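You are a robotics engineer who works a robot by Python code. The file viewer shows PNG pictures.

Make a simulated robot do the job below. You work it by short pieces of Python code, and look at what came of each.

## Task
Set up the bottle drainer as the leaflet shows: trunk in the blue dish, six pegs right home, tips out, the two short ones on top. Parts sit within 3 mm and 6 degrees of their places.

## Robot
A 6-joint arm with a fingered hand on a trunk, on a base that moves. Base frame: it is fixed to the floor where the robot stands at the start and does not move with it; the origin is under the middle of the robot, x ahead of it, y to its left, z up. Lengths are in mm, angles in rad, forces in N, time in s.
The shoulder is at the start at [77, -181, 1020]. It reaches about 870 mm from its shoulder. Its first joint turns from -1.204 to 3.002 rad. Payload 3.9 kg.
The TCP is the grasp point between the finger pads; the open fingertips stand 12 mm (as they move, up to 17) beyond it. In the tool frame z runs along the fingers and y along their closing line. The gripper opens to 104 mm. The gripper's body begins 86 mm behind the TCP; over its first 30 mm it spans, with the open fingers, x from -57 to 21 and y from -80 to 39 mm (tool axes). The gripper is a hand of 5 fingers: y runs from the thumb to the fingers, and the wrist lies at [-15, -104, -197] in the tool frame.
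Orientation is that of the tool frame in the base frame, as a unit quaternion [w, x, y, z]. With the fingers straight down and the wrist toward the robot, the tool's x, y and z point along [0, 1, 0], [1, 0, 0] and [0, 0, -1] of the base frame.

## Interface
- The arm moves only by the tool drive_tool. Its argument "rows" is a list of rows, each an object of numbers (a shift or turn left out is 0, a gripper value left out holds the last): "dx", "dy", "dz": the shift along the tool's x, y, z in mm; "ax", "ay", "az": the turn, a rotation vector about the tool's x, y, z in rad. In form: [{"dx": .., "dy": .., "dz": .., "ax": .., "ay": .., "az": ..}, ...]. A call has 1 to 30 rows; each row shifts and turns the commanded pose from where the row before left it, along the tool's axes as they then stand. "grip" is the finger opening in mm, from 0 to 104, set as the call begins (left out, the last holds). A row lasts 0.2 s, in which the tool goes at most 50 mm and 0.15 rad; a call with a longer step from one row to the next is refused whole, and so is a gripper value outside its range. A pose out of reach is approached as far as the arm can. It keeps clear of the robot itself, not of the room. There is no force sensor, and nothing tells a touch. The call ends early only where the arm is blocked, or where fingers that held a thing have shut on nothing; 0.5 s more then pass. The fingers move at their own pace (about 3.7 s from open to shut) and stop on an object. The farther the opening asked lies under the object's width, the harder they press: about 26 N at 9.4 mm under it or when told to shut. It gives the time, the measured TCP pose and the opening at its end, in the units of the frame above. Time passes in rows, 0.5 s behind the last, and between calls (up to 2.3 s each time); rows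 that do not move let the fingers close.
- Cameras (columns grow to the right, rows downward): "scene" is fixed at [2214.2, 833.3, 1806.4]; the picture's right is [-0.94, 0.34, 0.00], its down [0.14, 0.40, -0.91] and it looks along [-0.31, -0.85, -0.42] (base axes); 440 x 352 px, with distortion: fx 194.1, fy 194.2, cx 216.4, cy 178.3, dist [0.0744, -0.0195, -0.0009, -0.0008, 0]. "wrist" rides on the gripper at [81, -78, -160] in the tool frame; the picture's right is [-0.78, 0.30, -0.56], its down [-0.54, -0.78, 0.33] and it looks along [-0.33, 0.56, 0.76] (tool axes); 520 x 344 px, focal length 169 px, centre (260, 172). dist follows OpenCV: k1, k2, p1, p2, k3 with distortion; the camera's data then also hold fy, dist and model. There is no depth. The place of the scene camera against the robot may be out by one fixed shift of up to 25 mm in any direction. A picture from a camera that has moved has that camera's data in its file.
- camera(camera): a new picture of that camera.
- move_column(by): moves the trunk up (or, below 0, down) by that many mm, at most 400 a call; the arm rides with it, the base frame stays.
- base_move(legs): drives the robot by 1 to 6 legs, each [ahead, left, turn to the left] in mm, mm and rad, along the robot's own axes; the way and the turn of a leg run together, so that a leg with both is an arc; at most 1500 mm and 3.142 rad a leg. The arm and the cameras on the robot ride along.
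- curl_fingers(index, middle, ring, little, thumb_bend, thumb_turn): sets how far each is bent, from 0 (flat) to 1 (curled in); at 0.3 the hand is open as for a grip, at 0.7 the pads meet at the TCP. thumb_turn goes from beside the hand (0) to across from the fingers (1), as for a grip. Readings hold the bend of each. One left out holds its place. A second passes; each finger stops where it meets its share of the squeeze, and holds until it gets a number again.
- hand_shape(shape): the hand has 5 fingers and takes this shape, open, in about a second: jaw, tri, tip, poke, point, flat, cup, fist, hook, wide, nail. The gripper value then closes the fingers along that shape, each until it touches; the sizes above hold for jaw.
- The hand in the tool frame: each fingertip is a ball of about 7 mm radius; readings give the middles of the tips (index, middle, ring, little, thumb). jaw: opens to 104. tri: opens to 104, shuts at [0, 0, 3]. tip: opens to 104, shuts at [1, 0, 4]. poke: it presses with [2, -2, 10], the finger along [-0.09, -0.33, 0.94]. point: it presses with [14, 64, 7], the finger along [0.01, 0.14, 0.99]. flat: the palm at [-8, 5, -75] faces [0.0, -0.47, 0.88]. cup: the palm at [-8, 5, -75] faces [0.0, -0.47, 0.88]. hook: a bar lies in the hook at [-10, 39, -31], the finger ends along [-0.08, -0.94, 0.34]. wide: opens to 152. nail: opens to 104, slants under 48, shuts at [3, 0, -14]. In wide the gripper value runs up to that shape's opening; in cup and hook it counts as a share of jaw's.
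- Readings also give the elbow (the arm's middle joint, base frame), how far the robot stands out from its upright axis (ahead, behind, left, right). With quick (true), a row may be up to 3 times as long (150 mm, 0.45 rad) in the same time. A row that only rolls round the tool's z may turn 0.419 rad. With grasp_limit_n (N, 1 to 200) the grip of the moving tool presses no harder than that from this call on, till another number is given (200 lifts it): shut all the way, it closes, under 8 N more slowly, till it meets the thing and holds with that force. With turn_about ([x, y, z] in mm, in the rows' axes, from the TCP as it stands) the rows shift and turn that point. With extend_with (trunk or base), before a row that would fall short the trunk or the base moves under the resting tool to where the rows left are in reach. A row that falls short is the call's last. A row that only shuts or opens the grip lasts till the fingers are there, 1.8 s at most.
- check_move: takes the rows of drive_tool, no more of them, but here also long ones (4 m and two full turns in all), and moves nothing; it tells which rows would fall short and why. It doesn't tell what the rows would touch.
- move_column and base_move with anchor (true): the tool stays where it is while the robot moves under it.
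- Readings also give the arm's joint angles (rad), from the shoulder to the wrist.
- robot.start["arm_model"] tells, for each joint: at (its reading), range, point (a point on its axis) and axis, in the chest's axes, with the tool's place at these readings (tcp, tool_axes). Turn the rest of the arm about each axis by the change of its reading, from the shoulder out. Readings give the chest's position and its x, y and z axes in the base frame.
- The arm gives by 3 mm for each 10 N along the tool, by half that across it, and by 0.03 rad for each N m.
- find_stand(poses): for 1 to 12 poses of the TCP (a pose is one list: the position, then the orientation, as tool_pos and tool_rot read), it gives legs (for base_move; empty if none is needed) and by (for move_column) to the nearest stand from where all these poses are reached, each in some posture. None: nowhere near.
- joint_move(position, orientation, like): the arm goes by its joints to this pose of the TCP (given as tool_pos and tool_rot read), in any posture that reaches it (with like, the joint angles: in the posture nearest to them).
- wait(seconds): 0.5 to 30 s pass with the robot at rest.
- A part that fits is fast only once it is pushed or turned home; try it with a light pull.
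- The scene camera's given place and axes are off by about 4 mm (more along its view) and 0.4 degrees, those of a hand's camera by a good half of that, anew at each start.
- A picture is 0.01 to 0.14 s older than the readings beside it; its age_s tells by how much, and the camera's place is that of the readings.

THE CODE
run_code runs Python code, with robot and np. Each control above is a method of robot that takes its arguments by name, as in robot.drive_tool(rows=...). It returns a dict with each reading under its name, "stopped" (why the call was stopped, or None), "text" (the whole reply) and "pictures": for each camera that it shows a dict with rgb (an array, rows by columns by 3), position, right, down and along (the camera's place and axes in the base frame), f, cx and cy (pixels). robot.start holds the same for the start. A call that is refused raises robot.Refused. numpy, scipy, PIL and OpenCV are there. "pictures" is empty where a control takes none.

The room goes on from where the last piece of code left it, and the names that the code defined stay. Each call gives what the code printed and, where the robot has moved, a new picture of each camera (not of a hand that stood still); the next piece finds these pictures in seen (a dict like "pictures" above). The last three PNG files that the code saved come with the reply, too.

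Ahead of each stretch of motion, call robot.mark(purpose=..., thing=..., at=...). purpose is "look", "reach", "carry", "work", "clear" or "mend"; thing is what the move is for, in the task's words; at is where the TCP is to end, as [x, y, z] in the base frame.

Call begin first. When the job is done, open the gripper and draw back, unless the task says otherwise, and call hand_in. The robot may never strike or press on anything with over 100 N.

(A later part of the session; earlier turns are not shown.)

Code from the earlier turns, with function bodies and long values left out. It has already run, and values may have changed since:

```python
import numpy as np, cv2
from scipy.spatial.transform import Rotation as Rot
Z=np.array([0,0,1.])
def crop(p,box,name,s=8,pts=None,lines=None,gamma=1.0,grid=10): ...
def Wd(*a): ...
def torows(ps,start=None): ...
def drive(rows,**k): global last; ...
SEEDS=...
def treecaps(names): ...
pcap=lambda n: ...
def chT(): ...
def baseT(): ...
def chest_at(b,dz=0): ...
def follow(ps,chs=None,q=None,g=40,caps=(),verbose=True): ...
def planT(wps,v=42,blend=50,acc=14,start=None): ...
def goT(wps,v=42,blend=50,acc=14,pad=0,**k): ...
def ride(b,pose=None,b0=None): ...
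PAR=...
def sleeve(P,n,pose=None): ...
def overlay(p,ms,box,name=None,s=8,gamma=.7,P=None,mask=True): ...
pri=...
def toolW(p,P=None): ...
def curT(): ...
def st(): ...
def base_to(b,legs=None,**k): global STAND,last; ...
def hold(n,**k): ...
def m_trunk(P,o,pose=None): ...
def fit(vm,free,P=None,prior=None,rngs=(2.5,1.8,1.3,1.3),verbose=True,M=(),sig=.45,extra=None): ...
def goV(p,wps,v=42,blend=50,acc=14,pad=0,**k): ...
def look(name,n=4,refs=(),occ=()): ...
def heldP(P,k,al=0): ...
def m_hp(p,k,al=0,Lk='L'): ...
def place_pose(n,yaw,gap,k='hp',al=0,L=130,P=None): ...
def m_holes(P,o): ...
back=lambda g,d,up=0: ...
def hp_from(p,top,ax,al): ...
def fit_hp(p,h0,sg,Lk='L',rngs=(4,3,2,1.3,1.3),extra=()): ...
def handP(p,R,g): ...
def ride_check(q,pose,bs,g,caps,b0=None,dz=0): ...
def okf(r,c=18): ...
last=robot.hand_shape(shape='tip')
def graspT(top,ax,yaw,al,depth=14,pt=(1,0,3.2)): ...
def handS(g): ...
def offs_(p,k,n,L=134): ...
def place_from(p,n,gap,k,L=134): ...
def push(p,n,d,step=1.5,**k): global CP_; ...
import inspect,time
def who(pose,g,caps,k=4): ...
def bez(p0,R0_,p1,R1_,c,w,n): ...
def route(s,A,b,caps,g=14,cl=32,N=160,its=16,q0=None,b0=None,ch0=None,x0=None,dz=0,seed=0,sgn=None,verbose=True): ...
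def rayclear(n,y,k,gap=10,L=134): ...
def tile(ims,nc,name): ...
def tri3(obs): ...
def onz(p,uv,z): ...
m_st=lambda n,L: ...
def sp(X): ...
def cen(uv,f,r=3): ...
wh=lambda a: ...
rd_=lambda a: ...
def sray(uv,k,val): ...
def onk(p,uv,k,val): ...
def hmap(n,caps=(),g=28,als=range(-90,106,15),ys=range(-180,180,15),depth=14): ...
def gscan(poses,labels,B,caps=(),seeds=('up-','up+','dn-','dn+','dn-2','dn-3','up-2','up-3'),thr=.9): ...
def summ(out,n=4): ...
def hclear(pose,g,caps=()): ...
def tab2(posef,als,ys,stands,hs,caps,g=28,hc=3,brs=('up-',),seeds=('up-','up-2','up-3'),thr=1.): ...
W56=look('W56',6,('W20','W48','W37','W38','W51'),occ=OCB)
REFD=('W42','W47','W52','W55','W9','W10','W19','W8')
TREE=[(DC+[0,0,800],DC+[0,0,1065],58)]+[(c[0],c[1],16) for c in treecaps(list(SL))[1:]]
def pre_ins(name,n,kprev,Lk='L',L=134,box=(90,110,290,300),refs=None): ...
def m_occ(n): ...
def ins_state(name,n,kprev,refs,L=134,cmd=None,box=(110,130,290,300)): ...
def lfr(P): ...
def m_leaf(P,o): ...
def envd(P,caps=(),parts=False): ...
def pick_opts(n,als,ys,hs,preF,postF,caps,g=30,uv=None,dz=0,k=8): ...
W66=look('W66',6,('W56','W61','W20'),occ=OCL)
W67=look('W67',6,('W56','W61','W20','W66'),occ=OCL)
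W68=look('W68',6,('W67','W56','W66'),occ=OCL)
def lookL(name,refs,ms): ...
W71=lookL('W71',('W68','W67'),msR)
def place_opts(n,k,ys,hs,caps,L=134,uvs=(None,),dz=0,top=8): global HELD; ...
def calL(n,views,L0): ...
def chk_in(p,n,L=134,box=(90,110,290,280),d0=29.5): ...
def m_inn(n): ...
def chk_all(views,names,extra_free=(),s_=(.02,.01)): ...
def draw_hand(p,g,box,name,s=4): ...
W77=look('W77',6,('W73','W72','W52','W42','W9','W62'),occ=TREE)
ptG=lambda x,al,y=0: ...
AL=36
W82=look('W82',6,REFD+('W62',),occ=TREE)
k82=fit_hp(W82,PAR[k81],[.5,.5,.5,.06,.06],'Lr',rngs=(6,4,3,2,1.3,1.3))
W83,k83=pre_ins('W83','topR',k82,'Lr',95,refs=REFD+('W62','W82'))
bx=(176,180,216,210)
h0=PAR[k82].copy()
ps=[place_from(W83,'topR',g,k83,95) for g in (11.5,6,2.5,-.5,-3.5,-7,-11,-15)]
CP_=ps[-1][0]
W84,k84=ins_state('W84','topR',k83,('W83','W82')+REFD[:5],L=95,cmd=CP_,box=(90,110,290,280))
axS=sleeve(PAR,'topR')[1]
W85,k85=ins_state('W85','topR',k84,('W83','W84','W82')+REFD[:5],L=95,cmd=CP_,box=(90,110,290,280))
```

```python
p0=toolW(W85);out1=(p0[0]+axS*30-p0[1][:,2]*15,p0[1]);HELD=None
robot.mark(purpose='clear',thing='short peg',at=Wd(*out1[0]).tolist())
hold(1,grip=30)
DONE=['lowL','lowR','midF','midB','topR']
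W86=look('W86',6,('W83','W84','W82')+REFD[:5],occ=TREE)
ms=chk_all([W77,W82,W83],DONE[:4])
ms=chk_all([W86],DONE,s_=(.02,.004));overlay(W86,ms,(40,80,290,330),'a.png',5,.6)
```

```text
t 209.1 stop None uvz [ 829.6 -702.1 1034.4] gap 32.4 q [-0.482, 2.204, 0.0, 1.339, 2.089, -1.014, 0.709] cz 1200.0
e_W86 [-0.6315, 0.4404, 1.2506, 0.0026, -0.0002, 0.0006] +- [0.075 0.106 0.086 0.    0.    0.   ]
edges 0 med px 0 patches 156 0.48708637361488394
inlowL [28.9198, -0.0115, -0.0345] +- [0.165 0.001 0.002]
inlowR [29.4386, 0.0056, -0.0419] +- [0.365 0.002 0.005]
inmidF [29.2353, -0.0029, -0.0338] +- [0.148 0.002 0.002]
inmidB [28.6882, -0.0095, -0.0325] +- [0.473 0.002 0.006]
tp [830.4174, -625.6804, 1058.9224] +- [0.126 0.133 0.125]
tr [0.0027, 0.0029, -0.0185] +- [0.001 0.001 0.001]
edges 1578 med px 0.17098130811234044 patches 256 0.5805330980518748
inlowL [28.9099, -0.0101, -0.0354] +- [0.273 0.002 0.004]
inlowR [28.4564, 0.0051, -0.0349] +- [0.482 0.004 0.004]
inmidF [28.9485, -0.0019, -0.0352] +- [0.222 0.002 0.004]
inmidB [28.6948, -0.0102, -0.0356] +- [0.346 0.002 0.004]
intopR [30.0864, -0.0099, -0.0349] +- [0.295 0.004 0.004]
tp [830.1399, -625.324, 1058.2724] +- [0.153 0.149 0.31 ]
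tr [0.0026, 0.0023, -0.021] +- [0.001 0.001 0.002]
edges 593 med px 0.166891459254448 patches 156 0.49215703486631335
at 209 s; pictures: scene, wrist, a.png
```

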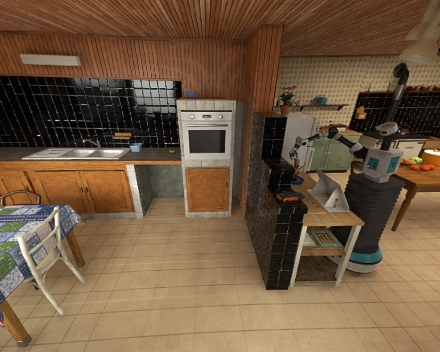

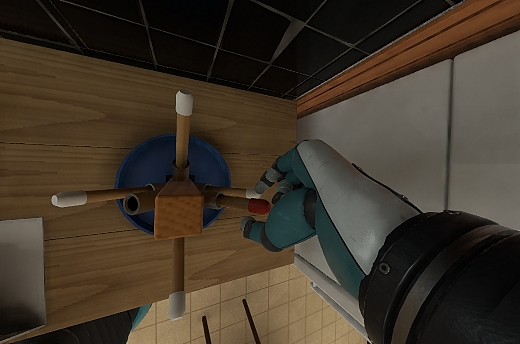

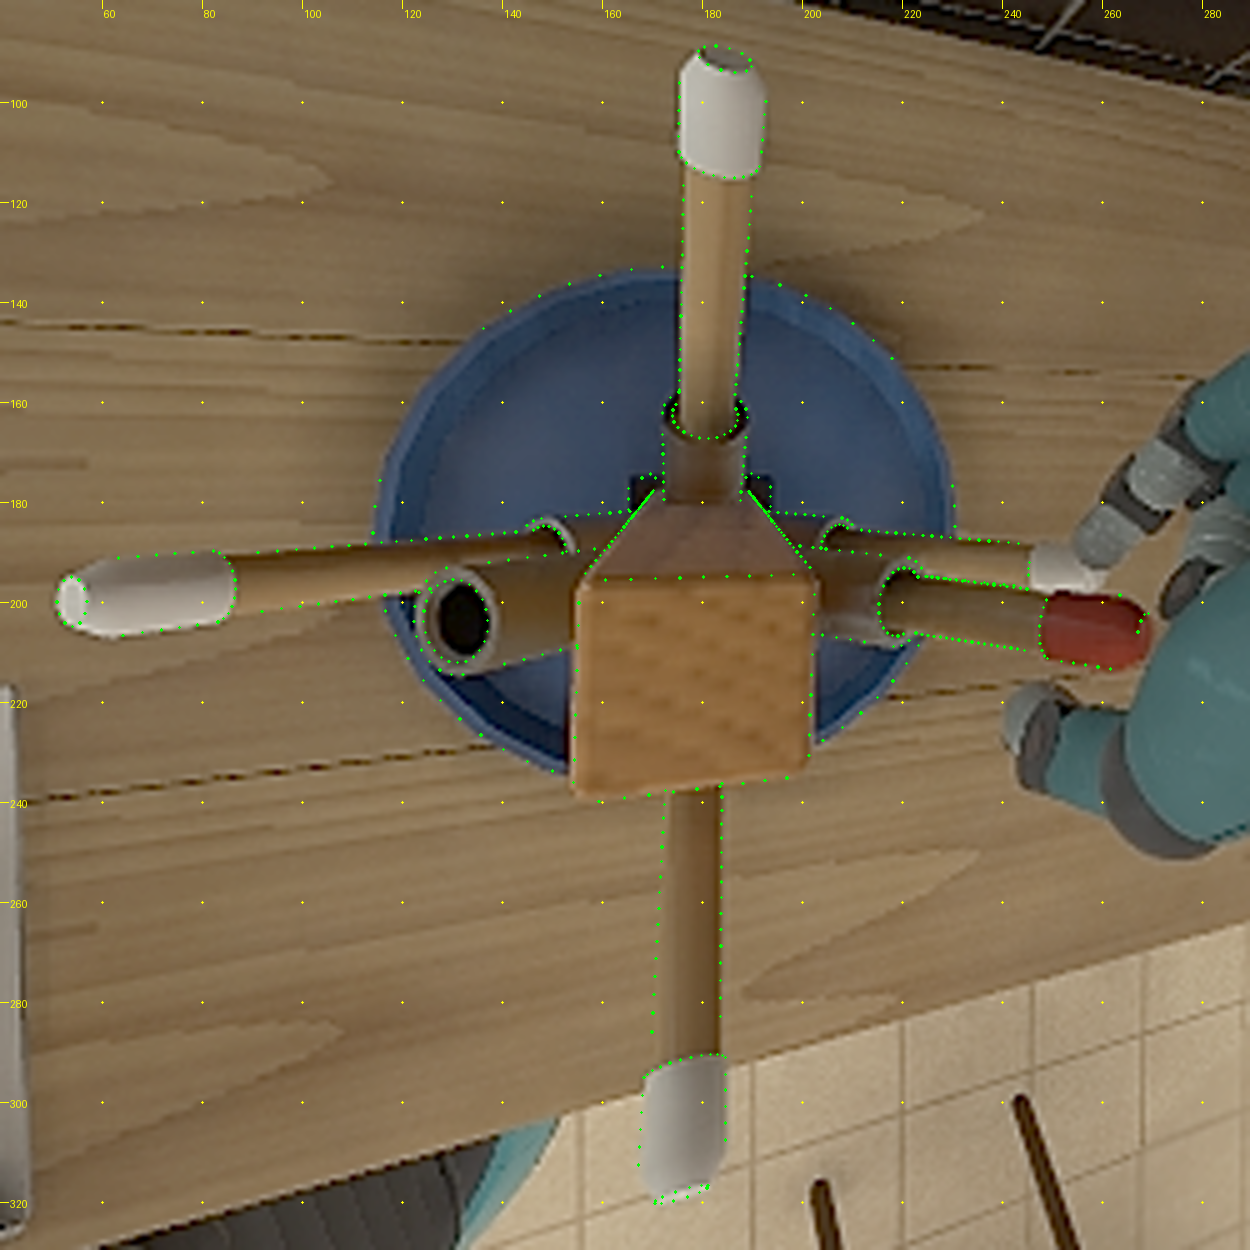

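```python
s_=inspect.getsource(route)
s_=s_.replace("inv=(np.r_[b0[:2],0]+Rz@(A[0]-np.r_[b[:2],0]),Rz@A[1]);ch1=rd(b,*ch0)","inv=(np.r_[b0[:2],0]+Rz@(A[0]-Z*dz-np.r_[b[:2],0]),Rz@A[1]);ch1=chest_at(b,dz) if dz else rd(b,*ch0);chm=[(t,chest_at(b,dz*t)) for t in(.5,1)] if dz else []")
s_=s_.replace("m2=rd(b,*m)","m2=rd(b,m[0]+Z*dz,m[1])")
s_=s_.replace("            for p,R in Pp:\n","                for t,cm in chm:\n                    pr=rd(b,m[0]+Z*dz*t,m[1]);q,e,pts,axs=bik(*pr,q,*cm,it=6);pen+=np.maximum(0,cl+10-clr(*pr,pts,axs))+300*np.maximum(0,.16-margin(q))+300*np.maximum(0,.16-jac(pts,axs))+500*np.maximum(e-.003,0)\n            for p,R in Pp:\n")
s_=s_.replace("st_=rd(b,*P1[-1])","st_=rd(b,P1[-1][0]+Z*dz,P1[-1][1])").replace("def route(","def route2(")
exec(s_)
caps=[pcap('R1')]+treecaps(DONE);who(out1,32,caps)
q1=follow(planT([out1],start=toolW(W86),v=8),g=32,caps=treecaps(DONE[:4]))['q']
SEEDS['up-4']=[-.6,2.1,0,1.8,1.9,-1.6,2.]
for dz in(-60,-80,-100,-130):
    res=pick_opts('R1',(70,73),(-20,),range(78,105,1),lambda G:back(G,60),lambda G:(G[0]+[30,70,22],G[1]),[],g=25,dz=dz,k=0);print(dz)
    for x in sorted(res,key=lambda x:-x[0])[:3]: print(np.round(x[:8],2),x[8].round(2))
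for y,al in((-20,70),(-20,73),(-18,73),(-22,70)):
    G=graspT(PAR['sR1'],Z*1.,y,al,14,ptG(1.3,al));print(y,al,end=' ');who(G,25,[])
    print([round(float((envd(handP(back(G,d)[0][None],G[1][None],25)[0],(),True)['leaf']-handS(25)[:,3]).min())) for d in range(0,90,10)])
```

```text
[(18, 'c7', [0.0, -23.0, 3.0]), (64, 'c1', [0.0, -23.0, 3.0]), (86, 'c3', [1.0, 23.0, 3.0]), (123, 'c4', [0.0, -23.0, 3.0])]
{'err': 0.0, 'marg': 0.315, 'sig': 0.194, 'arm': 137.769, 'hand': 39.417, 'dq': 0.037} q [-0.52  2.25  0.    1.16  2.23 -1.09  0.55]
-60
[  1.82  73.   -20.    95.     2.87  67.08   0.22   0.22] [-0.81  2.16  0.    2.01  2.04 -1.78  2.03]
[  1.69  70.   -20.    94.     2.86  66.53   0.2    0.22] [-0.78  2.16  0.    2.04  2.03 -1.76  2.06]
[  1.57  70.   -20.    95.     2.86  56.23   0.19   0.19] [-0.74  2.09  0.    2.05  1.99 -1.82  2.09]
-80
[  1.52  73.   -20.    93.     2.87  61.53   0.18   0.23] [-0.73  2.19  0.    2.04  2.06 -1.82  2.03]
[  1.37  70.   -20.    92.     2.86  62.44   0.16   0.23] [-0.7   2.2   0.    2.07  2.05 -1.79  2.06]
[  1.3   70.   -20.    93.     2.86  51.84   0.16   0.19] [-0.67  2.12  0.    2.08  2.02 -1.85  2.09]
-100
[  1.18  70.   -20.    91.     2.86  50.74   0.14   0.21] [-0.6   2.18  0.    2.11  2.05 -1.87  2.08]
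[  1.16  73.   -20.    91.     2.87  58.9    0.14   0.24] [-0.66  2.23  0.    2.07  2.09 -1.84  2.02]
[  0.98  70.   -20.    90.     2.86  61.19   0.12   0.24] [-0.63  2.25  0.    2.1   2.08 -1.81  2.04]
-130
[  0.85  73.   -20.    89.     2.87  49.96   0.1    0.23] [-0.53  2.25  0.    2.12  2.11 -1.91  2.02]
[  0.67  70.   -20.    88.     2.86  54.18   0.08   0.24] [-0.51  2.28  0.    2.14  2.11 -1.87  2.04]
[  0.67  70.   -20.    89.     2.86  42.88   0.08   0.21] [-0.47  2.2   0.    2.15  2.09 -1.93  2.07]
-20 70 [(2, 'g1', [1.0, 20.0, 3.0]), (5, 'leaf', [0.0, -39.0, -68.0]), (42, 'table', [83.0, -81.0, -164.0]), (72, 'foot', [1.0, 20.0, 3.0])]
[5, 8, 10, 13, 14, 16, 20, 26, 30]
-20 73 [(2, 'g1', [1.0, 19.0, 3.0]), (7, 'leaf', [-0.0, -39.0, -69.0]), (32, 'table', [83.0, -81.0, -164.0]), (72, 'foot', [1.0, 19.0, 3.0])]
[7, 10, 12, 16, 17, 20, 25, 30, 33]
-18 73 [(3, 'g1', [1.0, 19.0, 3.0]), (5, 'leaf', [-0.0, -39.0, -68.0]), (32, 'table', [83.0, -81.0, -164.0]), (72, 'foot', [1.0, 19.0, 3.0])]
[5, 8, 10, 13, 15, 18, 23, 28, 31]
-22 70 [(2, 'g1', [1.0, 20.0, 3.0]), (7, 'leaf', [0.0, -39.0, -68.0]), (42, 'table', [83.0, -81.0, -164.0]), (72, 'foot', [1.0, 20.0, 3.0])]
[7, 10, 12, 15, 16, 18, 22, 27, 33]
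at 209 s; pictures: none, as the robot has not moved
```

```python
AL=73;yaw=-20;G=graspT(PAR['sR1'],Z*1.,yaw,AL,14,ptG(1.3,AL));A=back(G,75);who(A,26,caps)
R_=route2(out1,A,np.r_[baseT()[:2],95],caps,g=30,q0=q1,x0=[0,0,150],cl=38,its=28,N=200,dz=-60)
print([x[0].round().tolist() for x in R_['w1'][::2]],[x[0].round().tolist() for x in R_['w2'][::2]])
follow(planT([G,(G[0]+[2,6,8],G[1]),(G[0]+[30,70,22],G[1])],start=A,v=10,blend=1),chest_at(R_['b'],-60),R_['q'],g=25);
r=follow(planT(R_['w1'],blend=0,start=out1,v=12),q=q1,g=32,caps=caps)
print(ride_check(r['q'],R_['w1'][-1],[baseT()+(R_['b']-baseT())*t for t in np.linspace(0,1.04,80)],32,caps),last['stands out'])
```

```text
[(31, 'leaf', [-0.0, -20.0, 3.0]), (59, 'c0', [-0.0, -20.0, 3.0]), (64, 'table', [83.0, -81.0, -164.0]), (69, 'g1', [1.0, 20.0, 3.0])]
cost 631 pen 0.0 ride at [ 744. -719. 1124.]
{'err': 0.0, 'marg': 0.305, 'sig': 0.199, 'arm': 173.697, 'hand': 18.577, 'dq': 0.105} q [-0.32  2.25  0.    1.46  1.87 -1.55  1.  ]
7 rows
{'err': 0.0, 'marg': 0.215, 'sig': 0.283, 'arm': 109.032, 'hand': 29.523, 'dq': 0.131} q [-0.9   2.35  0.    1.75  2.15 -1.77  1.78]
11 rows
[[829.0, -727.0, 1079.0], [817.0, -730.0, 1090.0], [803.0, -731.0, 1099.0], [788.0, -730.0, 1108.0], [772.0, -727.0, 1115.0], [754.0, -722.0, 1122.0]] [[804.0, 163.0, 1047.0], [790.0, 143.0, 1015.0], [774.0, 119.0, 984.0], [757.0, 93.0, 955.0], [738.0, 63.0, 927.0], [717.0, 31.0, 902.0]]
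{'err': 0.0, 'marg': 0.206, 'sig': 0.221, 'arm': 67.789, 'hand': 4.298, 'dq': 0.04} q [-0.91  2.35  0.    1.73  2.15 -1.78  1.77]
{'err': 0.0, 'marg': 0.305, 'sig': 0.199, 'arm': 173.832, 'hand': 19.17, 'dq': 0.034} q [-0.32  2.25  0.    1.46  1.87 -1.55  1.  ]
34.069421058049386 [505.0, 306.0, 284.0, 683.0]
at 209 s; pictures: none, as the robot has not moved
```

```python
assert R_['pen']<3
goV(W86,[out1]+R_['w1'][1:],blend=10,v=40,acc=11)
robot.mark(purpose='reach',thing='short peg',at=Wd(*G[0]).tolist())
base_to(R_['b'])
last=robot.move_column(by=-60);st();print(last['chest position'],chT()[0],chest_at(R_['b'])[0])
r=follow(planT(R_['w2'][1:]+[G],blend=8,v=12),g=26,caps=[]);
r=follow(planT(R_['w2'][1:],blend=8,v=12),g=26,caps=caps);assert okf(r,20) and r['marg']>.12
goT(R_['w2'][1:],blend=8,v=36,acc=8,grip=25)
msR=[m_st('R1',0),m_leaf,m_holes]
W87=lookL('W87',('W66','W56','W61','W57'),msR);print(hp_from(W87,PAR['sR1'],Z*1.,AL),last['fingertips'])
overlay(W87,msR,(60,60,400,344),'a.png',4,.7)
```

```text
t 211.9 stop None uvz [ 744.7 -719.3 1123.2] gap 32.4 q [-0.307, 2.253, 0.0, 1.466, 1.862, -1.562, 1.009] cz 1200.0
t 215.6 stop None uvz [ 813.1  170.1 1123.5] gap 32.4 q [-0.307, 2.251, 0.0, 1.468, 1.861, -1.564, 1.009] cz 1199.6
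base [ 251.3 -232.8   95.2]
t 216.9 stop None uvz [ 811.1  168.1 1064.9] gap 32.4 q [-0.157, 2.187, 0.0, 1.532, 1.791, -1.625, 1.035] cz 1139.3
[170.8, -299.8, 1139.3] [ 255.084 -232.347 1139.3  ] [ 250.177 -233.108 1139.3  ]
{'err': 0.0, 'marg': 0.197, 'sig': 0.237, 'arm': 71.445, 'hand': 2.015, 'dq': 0.044} q [-0.83  2.19  0.    1.99  2.06 -1.76  2.01]
{'err': 0.0, 'marg': 0.193, 'sig': 0.285, 'arm': 110.161, 'hand': 30.981, 'dq': 0.04} q [-0.92  2.37  0.    1.73  2.17 -1.77  1.77]
t 220.7 stop None uvz [708.4  15.2 889.4] gap 22.6 q [-0.899, 2.361, 0.0, 1.744, 2.162, -1.78, 1.773] cz 1137.8
e_W87 [-0.9129, -2.5911, 1.9617, -0.0012, 0.0003, -0.0019] +- [0.134 0.548 0.306 0.001 0.001 0.001]
edges 0 med px 0 patches 13 0.9291182519944637
e_W87 [-1.1905, -1.1363, 2.682, 0.0004, 0.0011, -0.0035] +- [0.091 0.177 0.079 0.001 0.001 0.001]
edges 272 med px 0.1715479419913352 patches 13 1.1098977774257321
[-70.871  -0.727 -10.748   0.004   0.005] [[-0.2, 19.5, 3.9], [-7.8, -4.4, -47.2], [-25.1, -6.8, -55.2], [-36.4, -8.1, -61.3], [-0.2, -20.5, 3.4]]
at 221 s; pictures: scene, wrist, a.png
```

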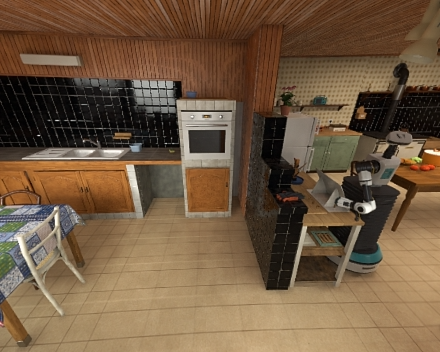

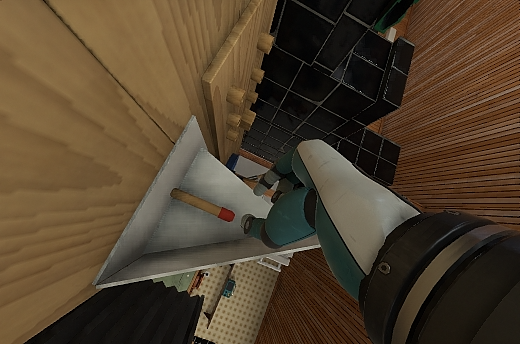

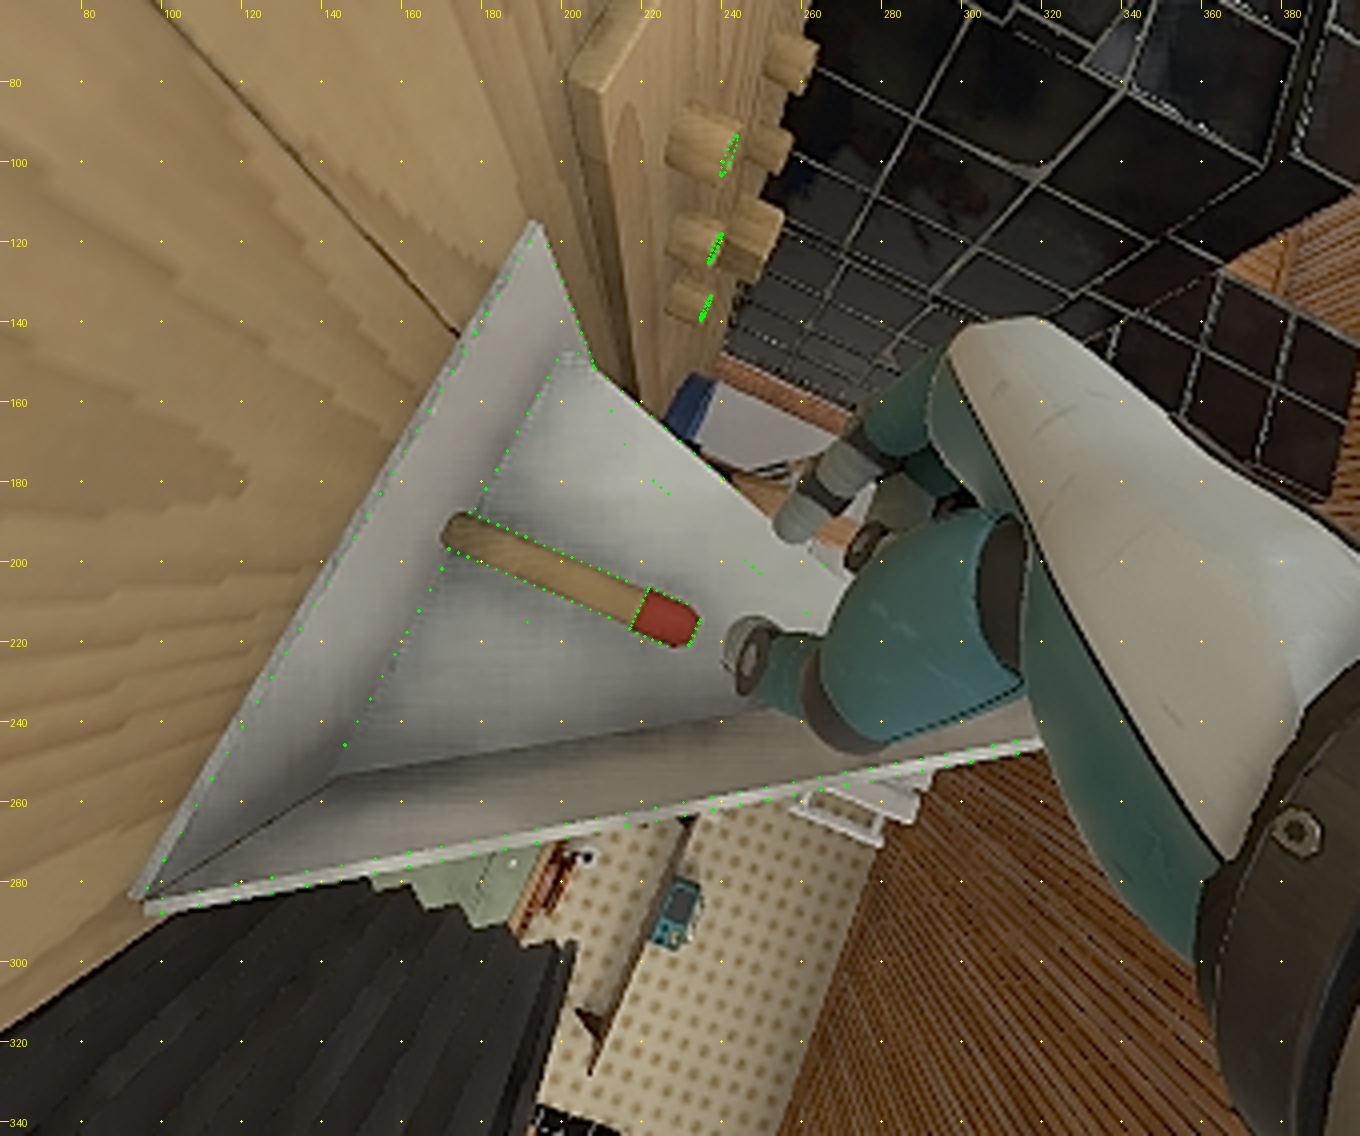

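```python
msR=[m_st('R1',0),m_leaf]
pri['sR1']=3.
fit([(v,msR) for v in (W56,W66,W67,W68,W71,W87)],['sR1','e_W87'],M=W87['M'],rngs=(2,1.3,1.3))
G=graspT(PAR['sR1'],Z*1.,yaw,AL,14,ptG(1.3,AL,-.3))
goV(W87,[back(G,16)],v=16,acc=5)
W88=lookL('W88',('W87','W66','W56'),msR);print(hp_from(W88,PAR['sR1'],Z*1.,AL),last['fingertips']);who(toolW(W88),26,[])
overlay(W88,msR,(120,110,360,300),'a.png',5,.7)
```

```text
sR1 [681.3412, -55.434, 880.503] +- [0.094 0.063 0.108]
e_W87 [-1.2003, -1.1511, 2.643, 0.0002, 0.0011, -0.0035] +- [0.099 0.181 0.083 0.001 0.001 0.001]
edges 1795 med px 0.0801813839355577 patches 13 1.1317421383102668
t 222.5 stop None uvz [687.4 -38.1 870.6] gap 22.6 q [-0.848, 2.239, 0.0, 1.946, 2.098, -1.754, 1.967] cz 1137.8
e_W88 [-0.7233, -2.1868, 1.1316, -0.0013, -0.0006, -0.0028] +- [0.573 0.636 0.578 0.001 0.001 0.001]
edges 0 med px 0 patches 24 1.0034370658534262
e_W88 [-1.3304, -0.8792, 1.7025, 0.0004, 0.0005, -0.0039] +- [0.074 0.153 0.062 0.001 0.    0.   ]
edges 181 med px 0.0786771617739353 patches 24 1.0489670440183636
[-13.729   1.253   9.145   0.005  -0.002] [[-0.2, 19.5, 3.9], [-7.8, -4.4, -47.2], [-25.1, -6.8, -55.2], [-36.4, -8.1, -61.3], [-0.2, -20.5, 3.4]]
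[(10, 'leaf', [0.0, -35.0, -42.0]), (16, 'g1', [1.0, 20.0, 3.0]), (36, 'table', [83.0, -81.0, -164.0]), (77, 'foot', [1.0, 20.0, 3.0])]
at 223 s; pictures: scene, wrist, a.png
```

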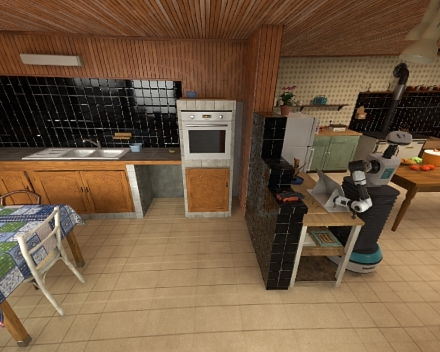

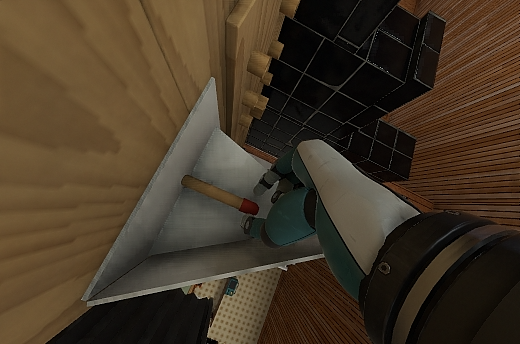

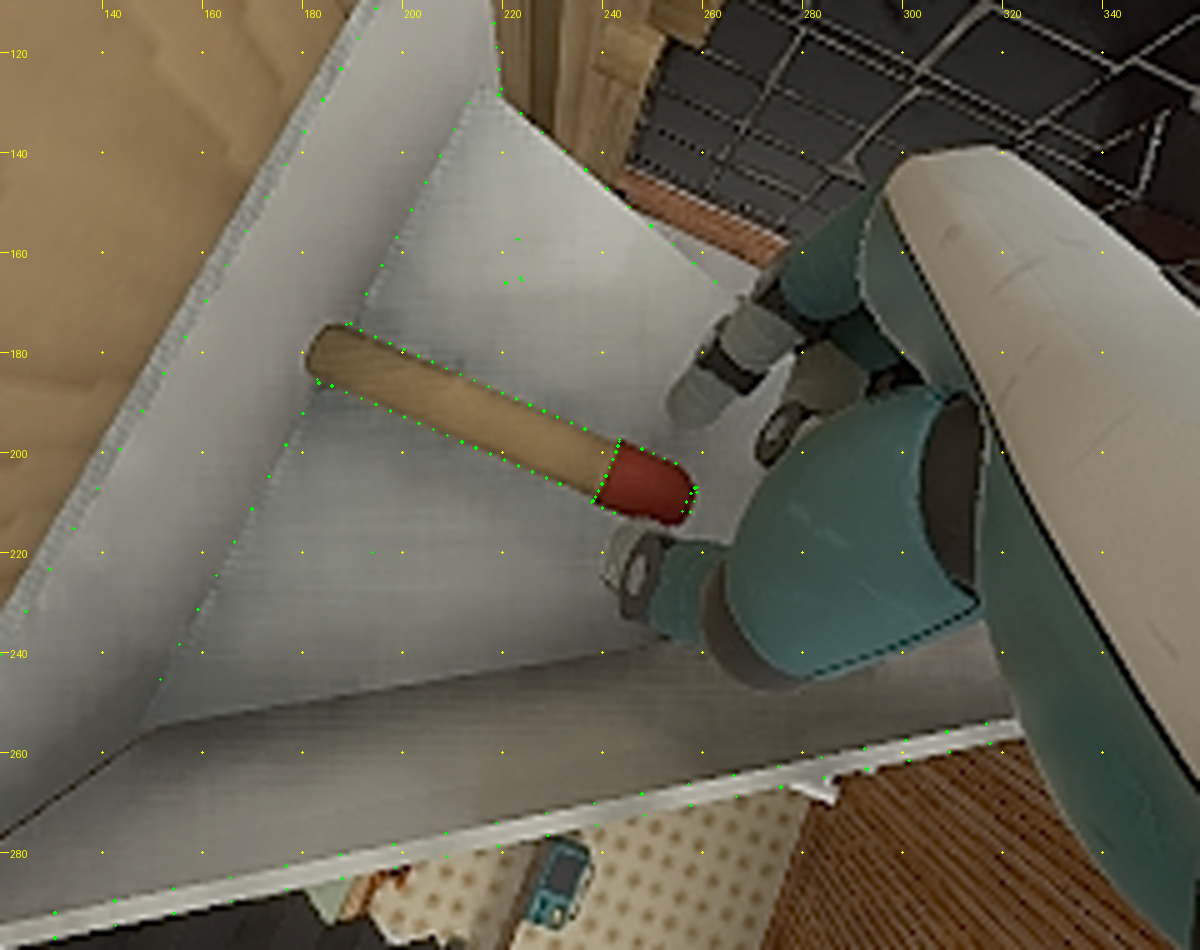

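```python
G=graspT(PAR['sR1'],Z*1.,yaw,AL,14,ptG(1.6,AL,-.3))
goV(W88,[G],v=6,acc=3)
W89=lookL('W89',('W88','W87','W66'),msR);h_=hp_from(W89,PAR['sR1'],Z*1.,AL);print(h_,last['fingertips']);who(toolW(W89),26,[])
k89=fit_hp(W89,h_,[.7,.7,.7,.003,.003],Lk='Lr');calL('R1',[W87,W88,W89],94)
overlay(W89,msR,(150,120,330,280),'a.png',6,.7)
```

```text
t 223.9 stop None uvz [683.2 -53.3 863.2] gap 22.6 q [-0.824, 2.18, 0.0, 2.004, 2.051, -1.765, 2.025] cz 1137.8
e_W89 [-0.1471, -1.5904, 2.8324, -0.0014, 0.0012, -0.002] +- [0.429 0.463 0.486 0.001 0.001 0.001]
edges 0 med px 0 patches 47 0.6957039462858796
e_W89 [-0.1068, -0.7161, 3.6702, 0.0002, 0.0026, -0.0035] +- [0.069 0.13  0.059 0.    0.    0.   ]
edges 172 med px 0.1694284360034244 patches 47 0.5858541000955735
[ 1.385 -1.125 14.693 -0.002  0.   ] [[-0.2, 19.5, 3.9], [-7.8, -4.4, -47.2], [-25.1, -6.8, -55.2], [-36.4, -8.1, -61.3], [-0.2, -20.5, 3.4]]
[(2, 'g1', [1.0, 20.0, 3.0]), (8, 'leaf', [0.0, -39.0, -68.0]), (32, 'table', [83.0, -81.0, -164.0]), (71, 'foot', [1.0, 20.0, 3.0])]
hpW89 [1.7531, -1.2888, 14.3677, -0.0013, -0.0001] +- [0.458 0.222 0.134 0.003 0.002]
edges 67 med px 0.15846084896198842 patches 0 0
R1 W87 [94.5] view angle 74.0
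R1 W88 [94.36] view angle 75.0
R1 W89 [94.37] view angle 75.0
at 224 s; pictures: scene, wrist, a.png
```

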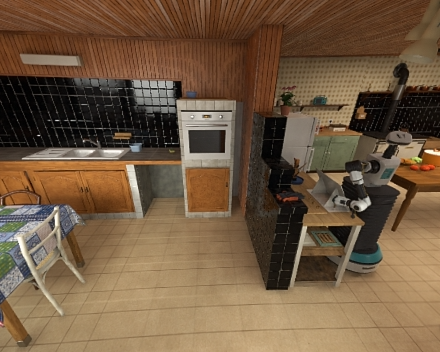

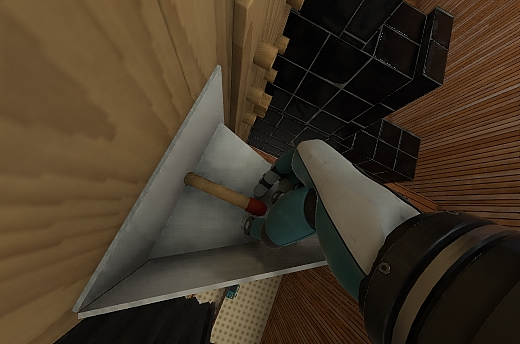

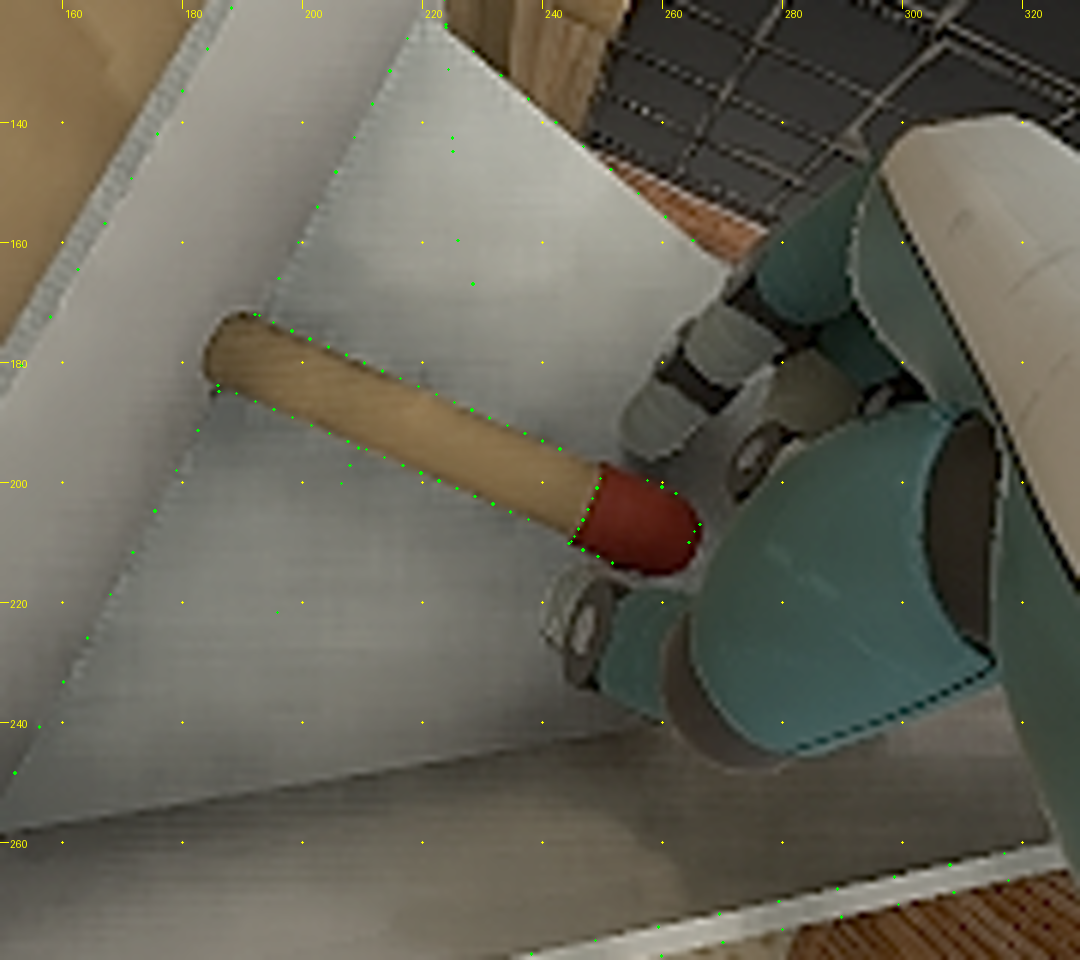

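```python
PAR['Lr']=np.array([94.4])
hold(1,grip=0,grasp_limit_n=8)
W90=lookL('W90',('W89','W88'),[m_leaf]);k90=fit_hp(W90,PAR[k89],[1.5,3,.3,.03,.03],Lk='Lr')
overlay(W90,[m_hp(W90,k90,AL,'Lr')],(150,120,330,260),'a.png',7,.6);print(last['fingertips'])
```

```text
t 225.2 stop None uvz [683.2 -53.2 863. ] gap 13.6 q [-0.824, 2.18, 0.0, 2.004, 2.051, -1.765, 2.025] cz 1137.8
e_W90 [0.2138, -1.4215, 2.8391, -0.0012, 0.001, -0.0031] +- [0.362 0.346 0.413 0.001 0.001 0.001]
edges 0 med px 0 patches 52 0.5573849011400471
e_W90 [-0.2024, -0.8412, 3.637, 0.0, 0.0025, -0.0034] +- [0.104 0.163 0.071 0.    0.    0.   ]
edges 121 med px 0.17143163057281974 patches 52 0.4742141763720513
hpW90 [2.3975, 0.0414, 14.7138, -0.0056, -0.016] +- [1.021 0.525 0.155 0.017 0.009]
edges 59 med px 0.17095529537020043 patches 0 0
[[1.2, 11.6, 3.7], [-8.0, -4.2, -53.3], [-24.0, -6.7, -61.5], [-33.9, -7.3, -66.6], [-0.8, -13.6, 2.5]]
at 225 s; pictures: scene, wrist, a.png
```

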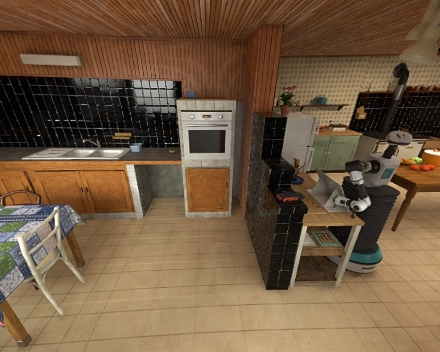

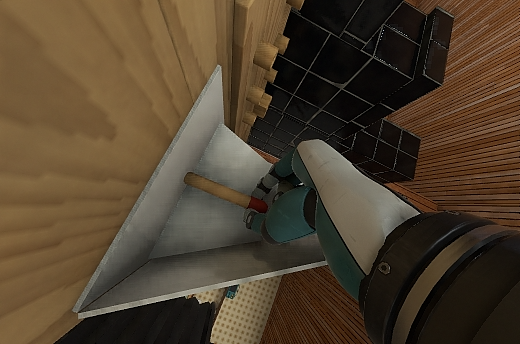

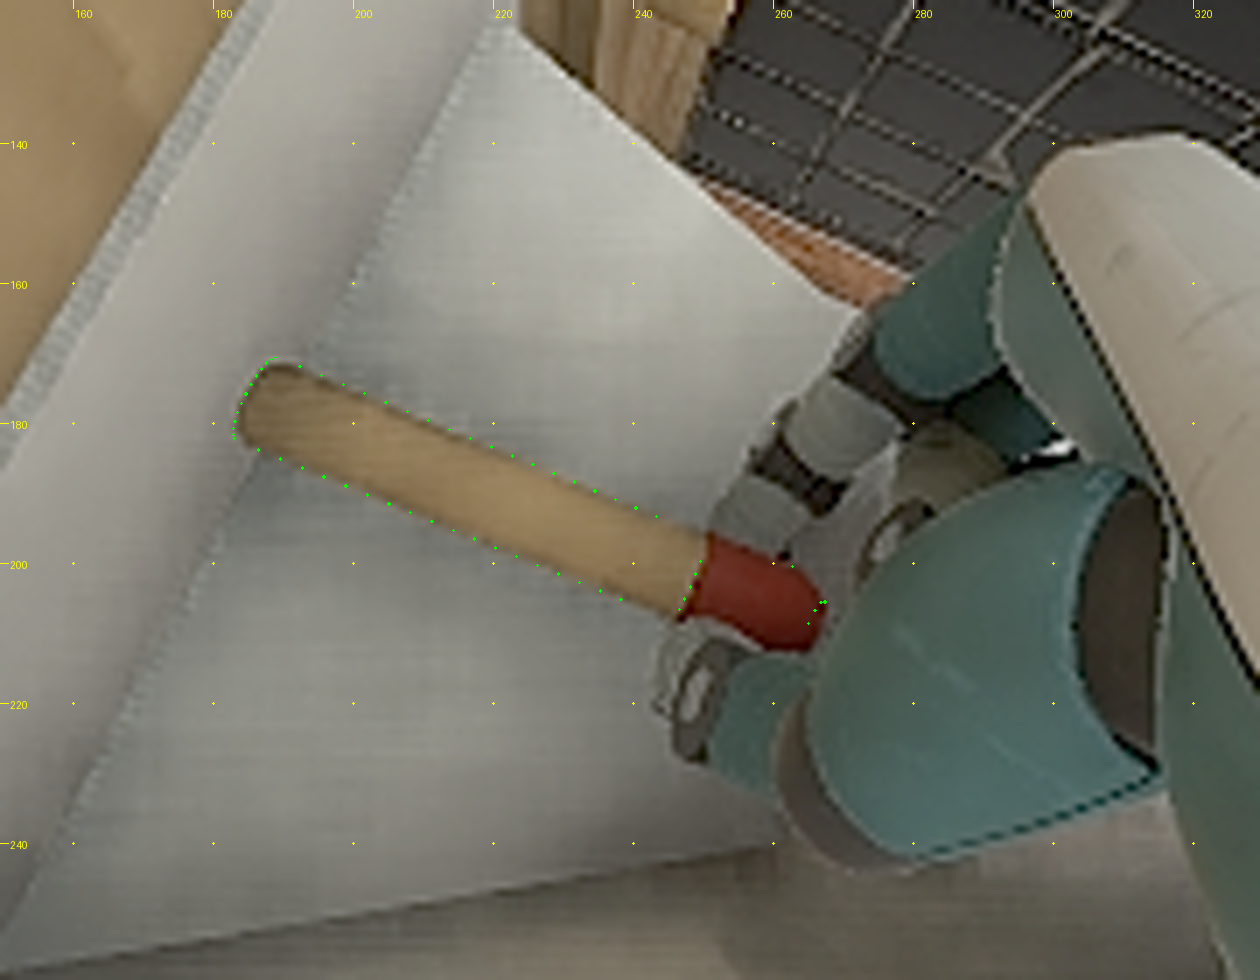

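```python
p0=toolW(W90);wp=[(p0[0]+[4,2,7],p0[1]),(p0[0]+[36,72,30],p0[1])]
follow(planT(wp,start=p0,v=4,blend=5),g=14)
robot.mark(purpose='carry',thing='short peg',at=Wd(*place_pose('topL',58,-29,k90,AL,95)[0]).tolist())
goV(W90,wp,v=16,acc=3.5,blend=5,grip=0)
W91=lookL('W91',('W87','W88'),[m_leaf]);k91=fit_hp(W91,[2.1,0,14.7,-.007,-.016],[.5,.5,.5,.015,.05],'Lr')
overlay(W91,[m_hp(W91,k91,AL,'Lr'),m_leaf],(80,100,330,300),'a.png',5,.6);print(last['fingertips'])
s=curT();HELD=heldP(PAR,k91,AL)+(95,);capsP=treecaps(DONE)
print([(y,rayclear('topL',y,k91,10,95)) for y in range(40,91,10)])
_=place_opts('topL',k91,range(45,80,5),range(-10,30,1),capsP,95)
```

```text
{'err': 0.0, 'marg': 0.197, 'sig': 0.223, 'arm': 64.788, 'hand': 4.554, 'dq': 0.024} q [-0.89  2.34  0.    1.7   2.13 -1.81  1.74]
t 227.7 stop None uvz [719.2  19.2 894.2] gap 13.7 q [-0.887, 2.337, 0.0, 1.717, 2.133, -1.806, 1.759] cz 1137.8
e_W91 [-0.4704, -2.5029, 1.4298, 0.0002, 0.0003, -0.0027] +- [0.175 0.485 0.366 0.001 0.001 0.001]
edges 0 med px 0 patches 32 0.7291182140905698
e_W91 [-0.8234, -1.8226, 2.3928, 0.0018, 0.0021, -0.0031] +- [0.118 0.185 0.092 0.001 0.    0.   ]
edges 165 med px 0.07586025012704475 patches 32 0.8147713822808205
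hpW91 [2.1858, 0.2639, 14.9694, -0.0076, -0.0182] +- [0.418 0.249 0.155 0.01  0.005]
edges 59 med px 0.0790274184463212 patches 0 0
[[1.2, 11.6, 3.7], [-8.5, -2.4, -59.0], [-25.3, -5.3, -65.2], [-37.4, -6.0, -70.5], [-0.8, -13.6, 2.5]]
[(40, 24), (50, 24), (60, 24), (70, 24), (80, 24), (90, 23)]
[   1.54   45.   -232.82    9.     20.08   60.96    0.18    0.29] [-0.59  2.11  0.    2.23 -0.25 -1.33  0.36]
[   1.63   50.   -232.82    7.     25.2    74.87    0.2     0.28] [-0.55  2.11  0.    2.23 -0.26 -1.19  0.32]
[   1.8    55.   -232.82    5.     26.12   88.19    0.22    0.28] [-0.52  2.12  0.    2.21 -0.27 -1.04  0.3 ]
[   1.94   60.   -232.82    4.     26.23   89.62    0.23    0.25] [-0.47  2.08  0.    2.2  -0.27 -0.89  0.24]
[   2.11   65.   -232.82    3.     25.28   85.35    0.26    0.21] [-0.42  2.05  0.    2.18 -0.25 -0.75  0.17]
[   1.84   70.   -232.82    1.     24.53   79.55    0.24    0.18] [-0.41  2.11  0.    2.13 -0.27 -0.59  0.23]
[   1.37   75.   -232.82   -1.     23.97   74.83    0.18    0.14] [-0.41  2.19  0.    2.06 -0.37 -0.42  0.37]
at 228 s; pictures: scene, wrist, a.png
```

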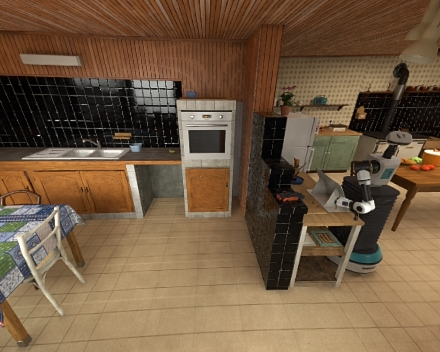

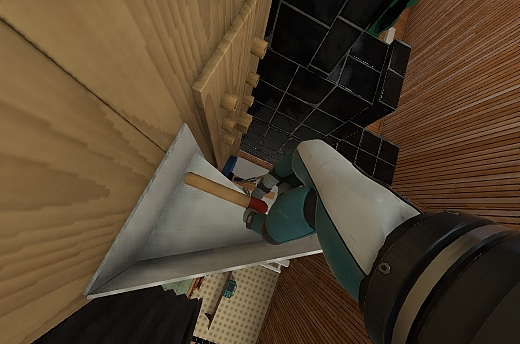

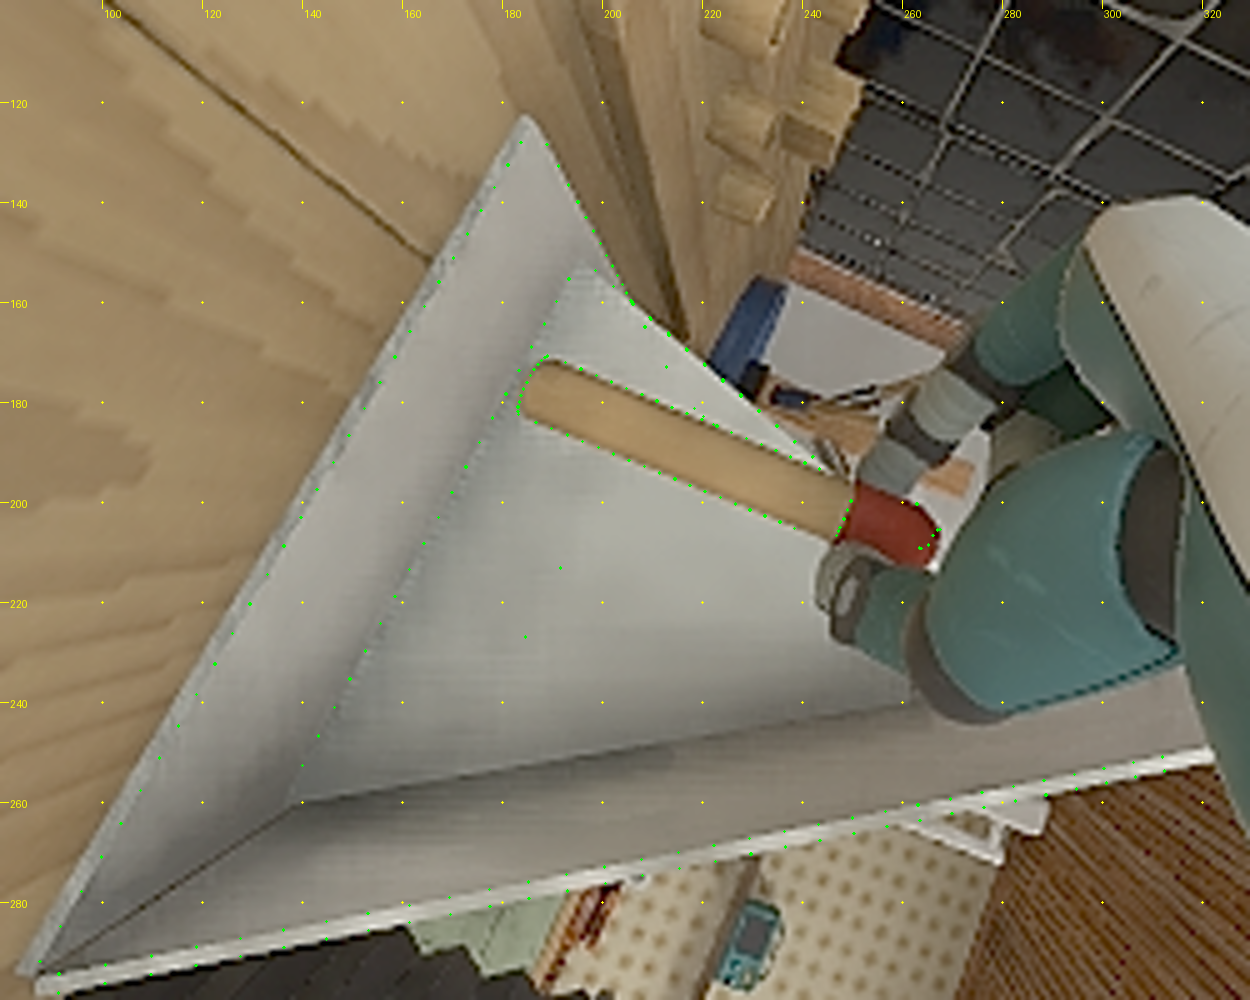

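```python
RT={}
for y,h in((55,5),(63,3.5)):
    A=place_pose('topL',y,28,k91,AL,95);who(A,14,capsP,5)
    RT[y]=route(s,A,np.r_[baseT()[:2],h],capsP,x0=[0,0,180],cl=38,its=28,N=200)
    H_=HELD;HELD=None;Bq=place_pose('topL',y,-36,k91,AL,95);follow(planT([Bq],start=A,v=15),chest_at(RT[y]['b']),RT[y]['q'],g=30,caps=capsP);who(Bq,30,capsP,6);HELD=H_
    R_=RT[y];r=follow(planT(R_['w1'],blend=0,v=12),g=14,caps=capsP);print('ride',ride_check(r['q'],R_['w1'][-1],[baseT()+(R_['b']-baseT())*t for t in np.linspace(0,1.03,90)],14,capsP))
    print([x[0].round().tolist() for x in R_['w1'][::3]],[x[0].round().tolist() for x in R_['w2'][::3]])
```

```text
[(16, 'c5', [70.0, -1.0, 23.0]), (30, 'leaf', [0.0, -5.0, -97.0]), (39, 'c0', [70.0, -1.0, 23.0]), (57, 'c1', [70.0, -1.0, 23.0]), (92, 'c4', [70.0, -1.0, 23.0])]
cost 1251 pen 0.2 ride at [ 754.  235. 1196.]
{'err': 0.0, 'marg': 0.152, 'sig': 0.31, 'arm': 120.506, 'hand': 33.246, 'dq': 0.114} q [-0.    2.25  0.    2.15  0.84 -1.58  0.48]
17 rows
{'err': 0.0, 'marg': 0.14, 'sig': 0.309, 'arm': 103.078, 'hand': 15.975, 'dq': 0.12} q [-0.4   2.34  0.    2.3  -0.08 -1.07  0.38]
13 rows
{'err': 0.0, 'marg': 0.227, 'sig': 0.279, 'arm': 88.301, 'hand': 28.071, 'dq': 0.053} q [-0.51  2.12  0.    2.21 -0.27 -1.04  0.3 ]
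[(28, 'c1', [5.0, 30.0, -32.0]), (28, 'c5', [0.0, -22.0, 3.0]), (30, 'c0', [0.0, -22.0, 3.0]), (49, 'leaf', [-36.0, -5.0, -97.0]), (73, 'c3', [0.0, -39.0, -69.0]), (95, 'c4', [1.0, 22.0, 3.0])]
{'err': 0.0, 'marg': 0.152, 'sig': 0.31, 'arm': 120.616, 'hand': 33.441, 'dq': 0.035} q [-0.    2.25  0.    2.15  0.84 -1.58  0.48]
ride 46.15283703760606
[[728.0, 40.0, 920.0], [748.0, 98.0, 995.0], [758.0, 153.0, 1071.0], [758.0, 203.0, 1146.0]] [[729.0, -708.0, 1209.0], [761.0, -634.0, 1225.0], [790.0, -574.0, 1202.0], [816.0, -530.0, 1142.0]]
[(16, 'c5', [70.0, -1.0, 23.0]), (35, 'leaf', [-0.0, 16.0, -84.0]), (39, 'c0', [70.0, -1.0, 23.0]), (57, 'c1', [70.0, -1.0, 23.0]), (92, 'c4', [70.0, -1.0, 23.0])]
cost 1298 pen 0.1 ride at [ 756.  235. 1197.]
{'err': 0.0, 'marg': 0.165, 'sig': 0.326, 'arm': 120.035, 'hand': 33.324, 'dq': 0.101} q [-0.05  2.29  0.    2.13  0.85 -1.61  0.44]
17 rows
{'err': 0.0, 'marg': 0.14, 'sig': 0.27, 'arm': 122.021, 'hand': 15.975, 'dq': 0.148} q [-0.33  2.28  0.    2.27 -0.09 -0.84  0.28]
14 rows
{'err': 0.0, 'marg': 0.254, 'sig': 0.226, 'arm': 88.142, 'hand': 28.057, 'dq': 0.054} q [-0.43  2.06  0.    2.19 -0.25 -0.81  0.19]
[(28, 'c0', [0.0, -22.0, 3.0]), (28, 'c5', [0.0, -22.0, 3.0]), (31, 'c1', [5.0, 30.0, -32.0]), (55, 'leaf', [-36.0, 16.0, -84.0]), (68, 'c3', [-0.0, -39.0, -69.0]), (94, 'c6', [0.0, -22.0, 3.0])]
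{'err': 0.0, 'marg': 0.165, 'sig': 0.326, 'arm': 120.128, 'hand': 33.524, 'dq': 0.039} q [-0.05  2.29  0.    2.13  0.85 -1.61  0.44]
ride 39.847769977754936
[[732.0, 40.0, 915.0], [760.0, 99.0, 984.0], [771.0, 154.0, 1058.0], [768.0, 204.0, 1140.0]] [[716.0, -723.0, 1208.0], [748.0, -648.0, 1219.0], [780.0, -585.0, 1195.0], [811.0, -536.0, 1137.0]]
at 228 s; pictures: none, as the robot has not moved
```

```python
yaw=60;b=np.r_[baseT()[:2],4.];A=place_pose('topL',yaw,28,k91,AL,95);inv=ride(baseT(),A,b);W_=Rot.from_matrix(inv[1]@s[1].T).as_rotvec()
exec(inspect.getsource(route).replace("def route(","def route3(").replace("        return C+12*pen,pen,q","        return C+12*pen+.6*np.linalg.norm((m[0]-inv[0])[:,:2],axis=1),pen,q"))
R_=route3(s,A,b,capsP,x0=np.r_[(inv[0]-s[0])/2+[0,0,110],W_*.35*250],cl=38,its=30,N=200)
r=follow(planT(R_['w1'],blend=0,v=12),g=14,caps=capsP);print('ride',ride_check(r['q'],R_['w1'][-1],[baseT()+(R_['b']-baseT())*t for t in np.linspace(0,1.03,90)],14,capsP))
print([x[0].round().tolist() for x in R_['w1'][::3]],[x[0].round().tolist() for x in R_['w2'][::3]])
```

```text
cost 1254 pen 0.0 ride at [ 593.  314. 1180.]
{'err': 0.0, 'marg': 0.137, 'sig': 0.292, 'arm': 119.977, 'hand': 32.52, 'dq': 0.09} q [-0.08  2.42  0.    2.35  0.44 -1.18  0.46]
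23 rows
{'err': 0.0, 'marg': 0.142, 'sig': 0.29, 'arm': 114.794, 'hand': 15.975, 'dq': 0.102} q [-0.36  2.3   0.    2.28 -0.09 -0.92  0.32]
8 rows
{'err': 0.0, 'marg': 0.136, 'sig': 0.292, 'arm': 120.04, 'hand': 32.637, 'dq': 0.032} q [-0.08  2.42  0.    2.35  0.44 -1.18  0.46]
ride 49.09311530413511
[[732.0, 44.0, 924.0], [745.0, 118.0, 1008.0], [720.0, 191.0, 1081.0], [657.0, 265.0, 1144.0]] [[795.0, -572.0, 1176.0], [804.0, -540.0, 1158.0], [814.0, -519.0, 1134.0], [825.0, -510.0, 1104.0]]
at 228 s; pictures: none, as the robot has not moved
```

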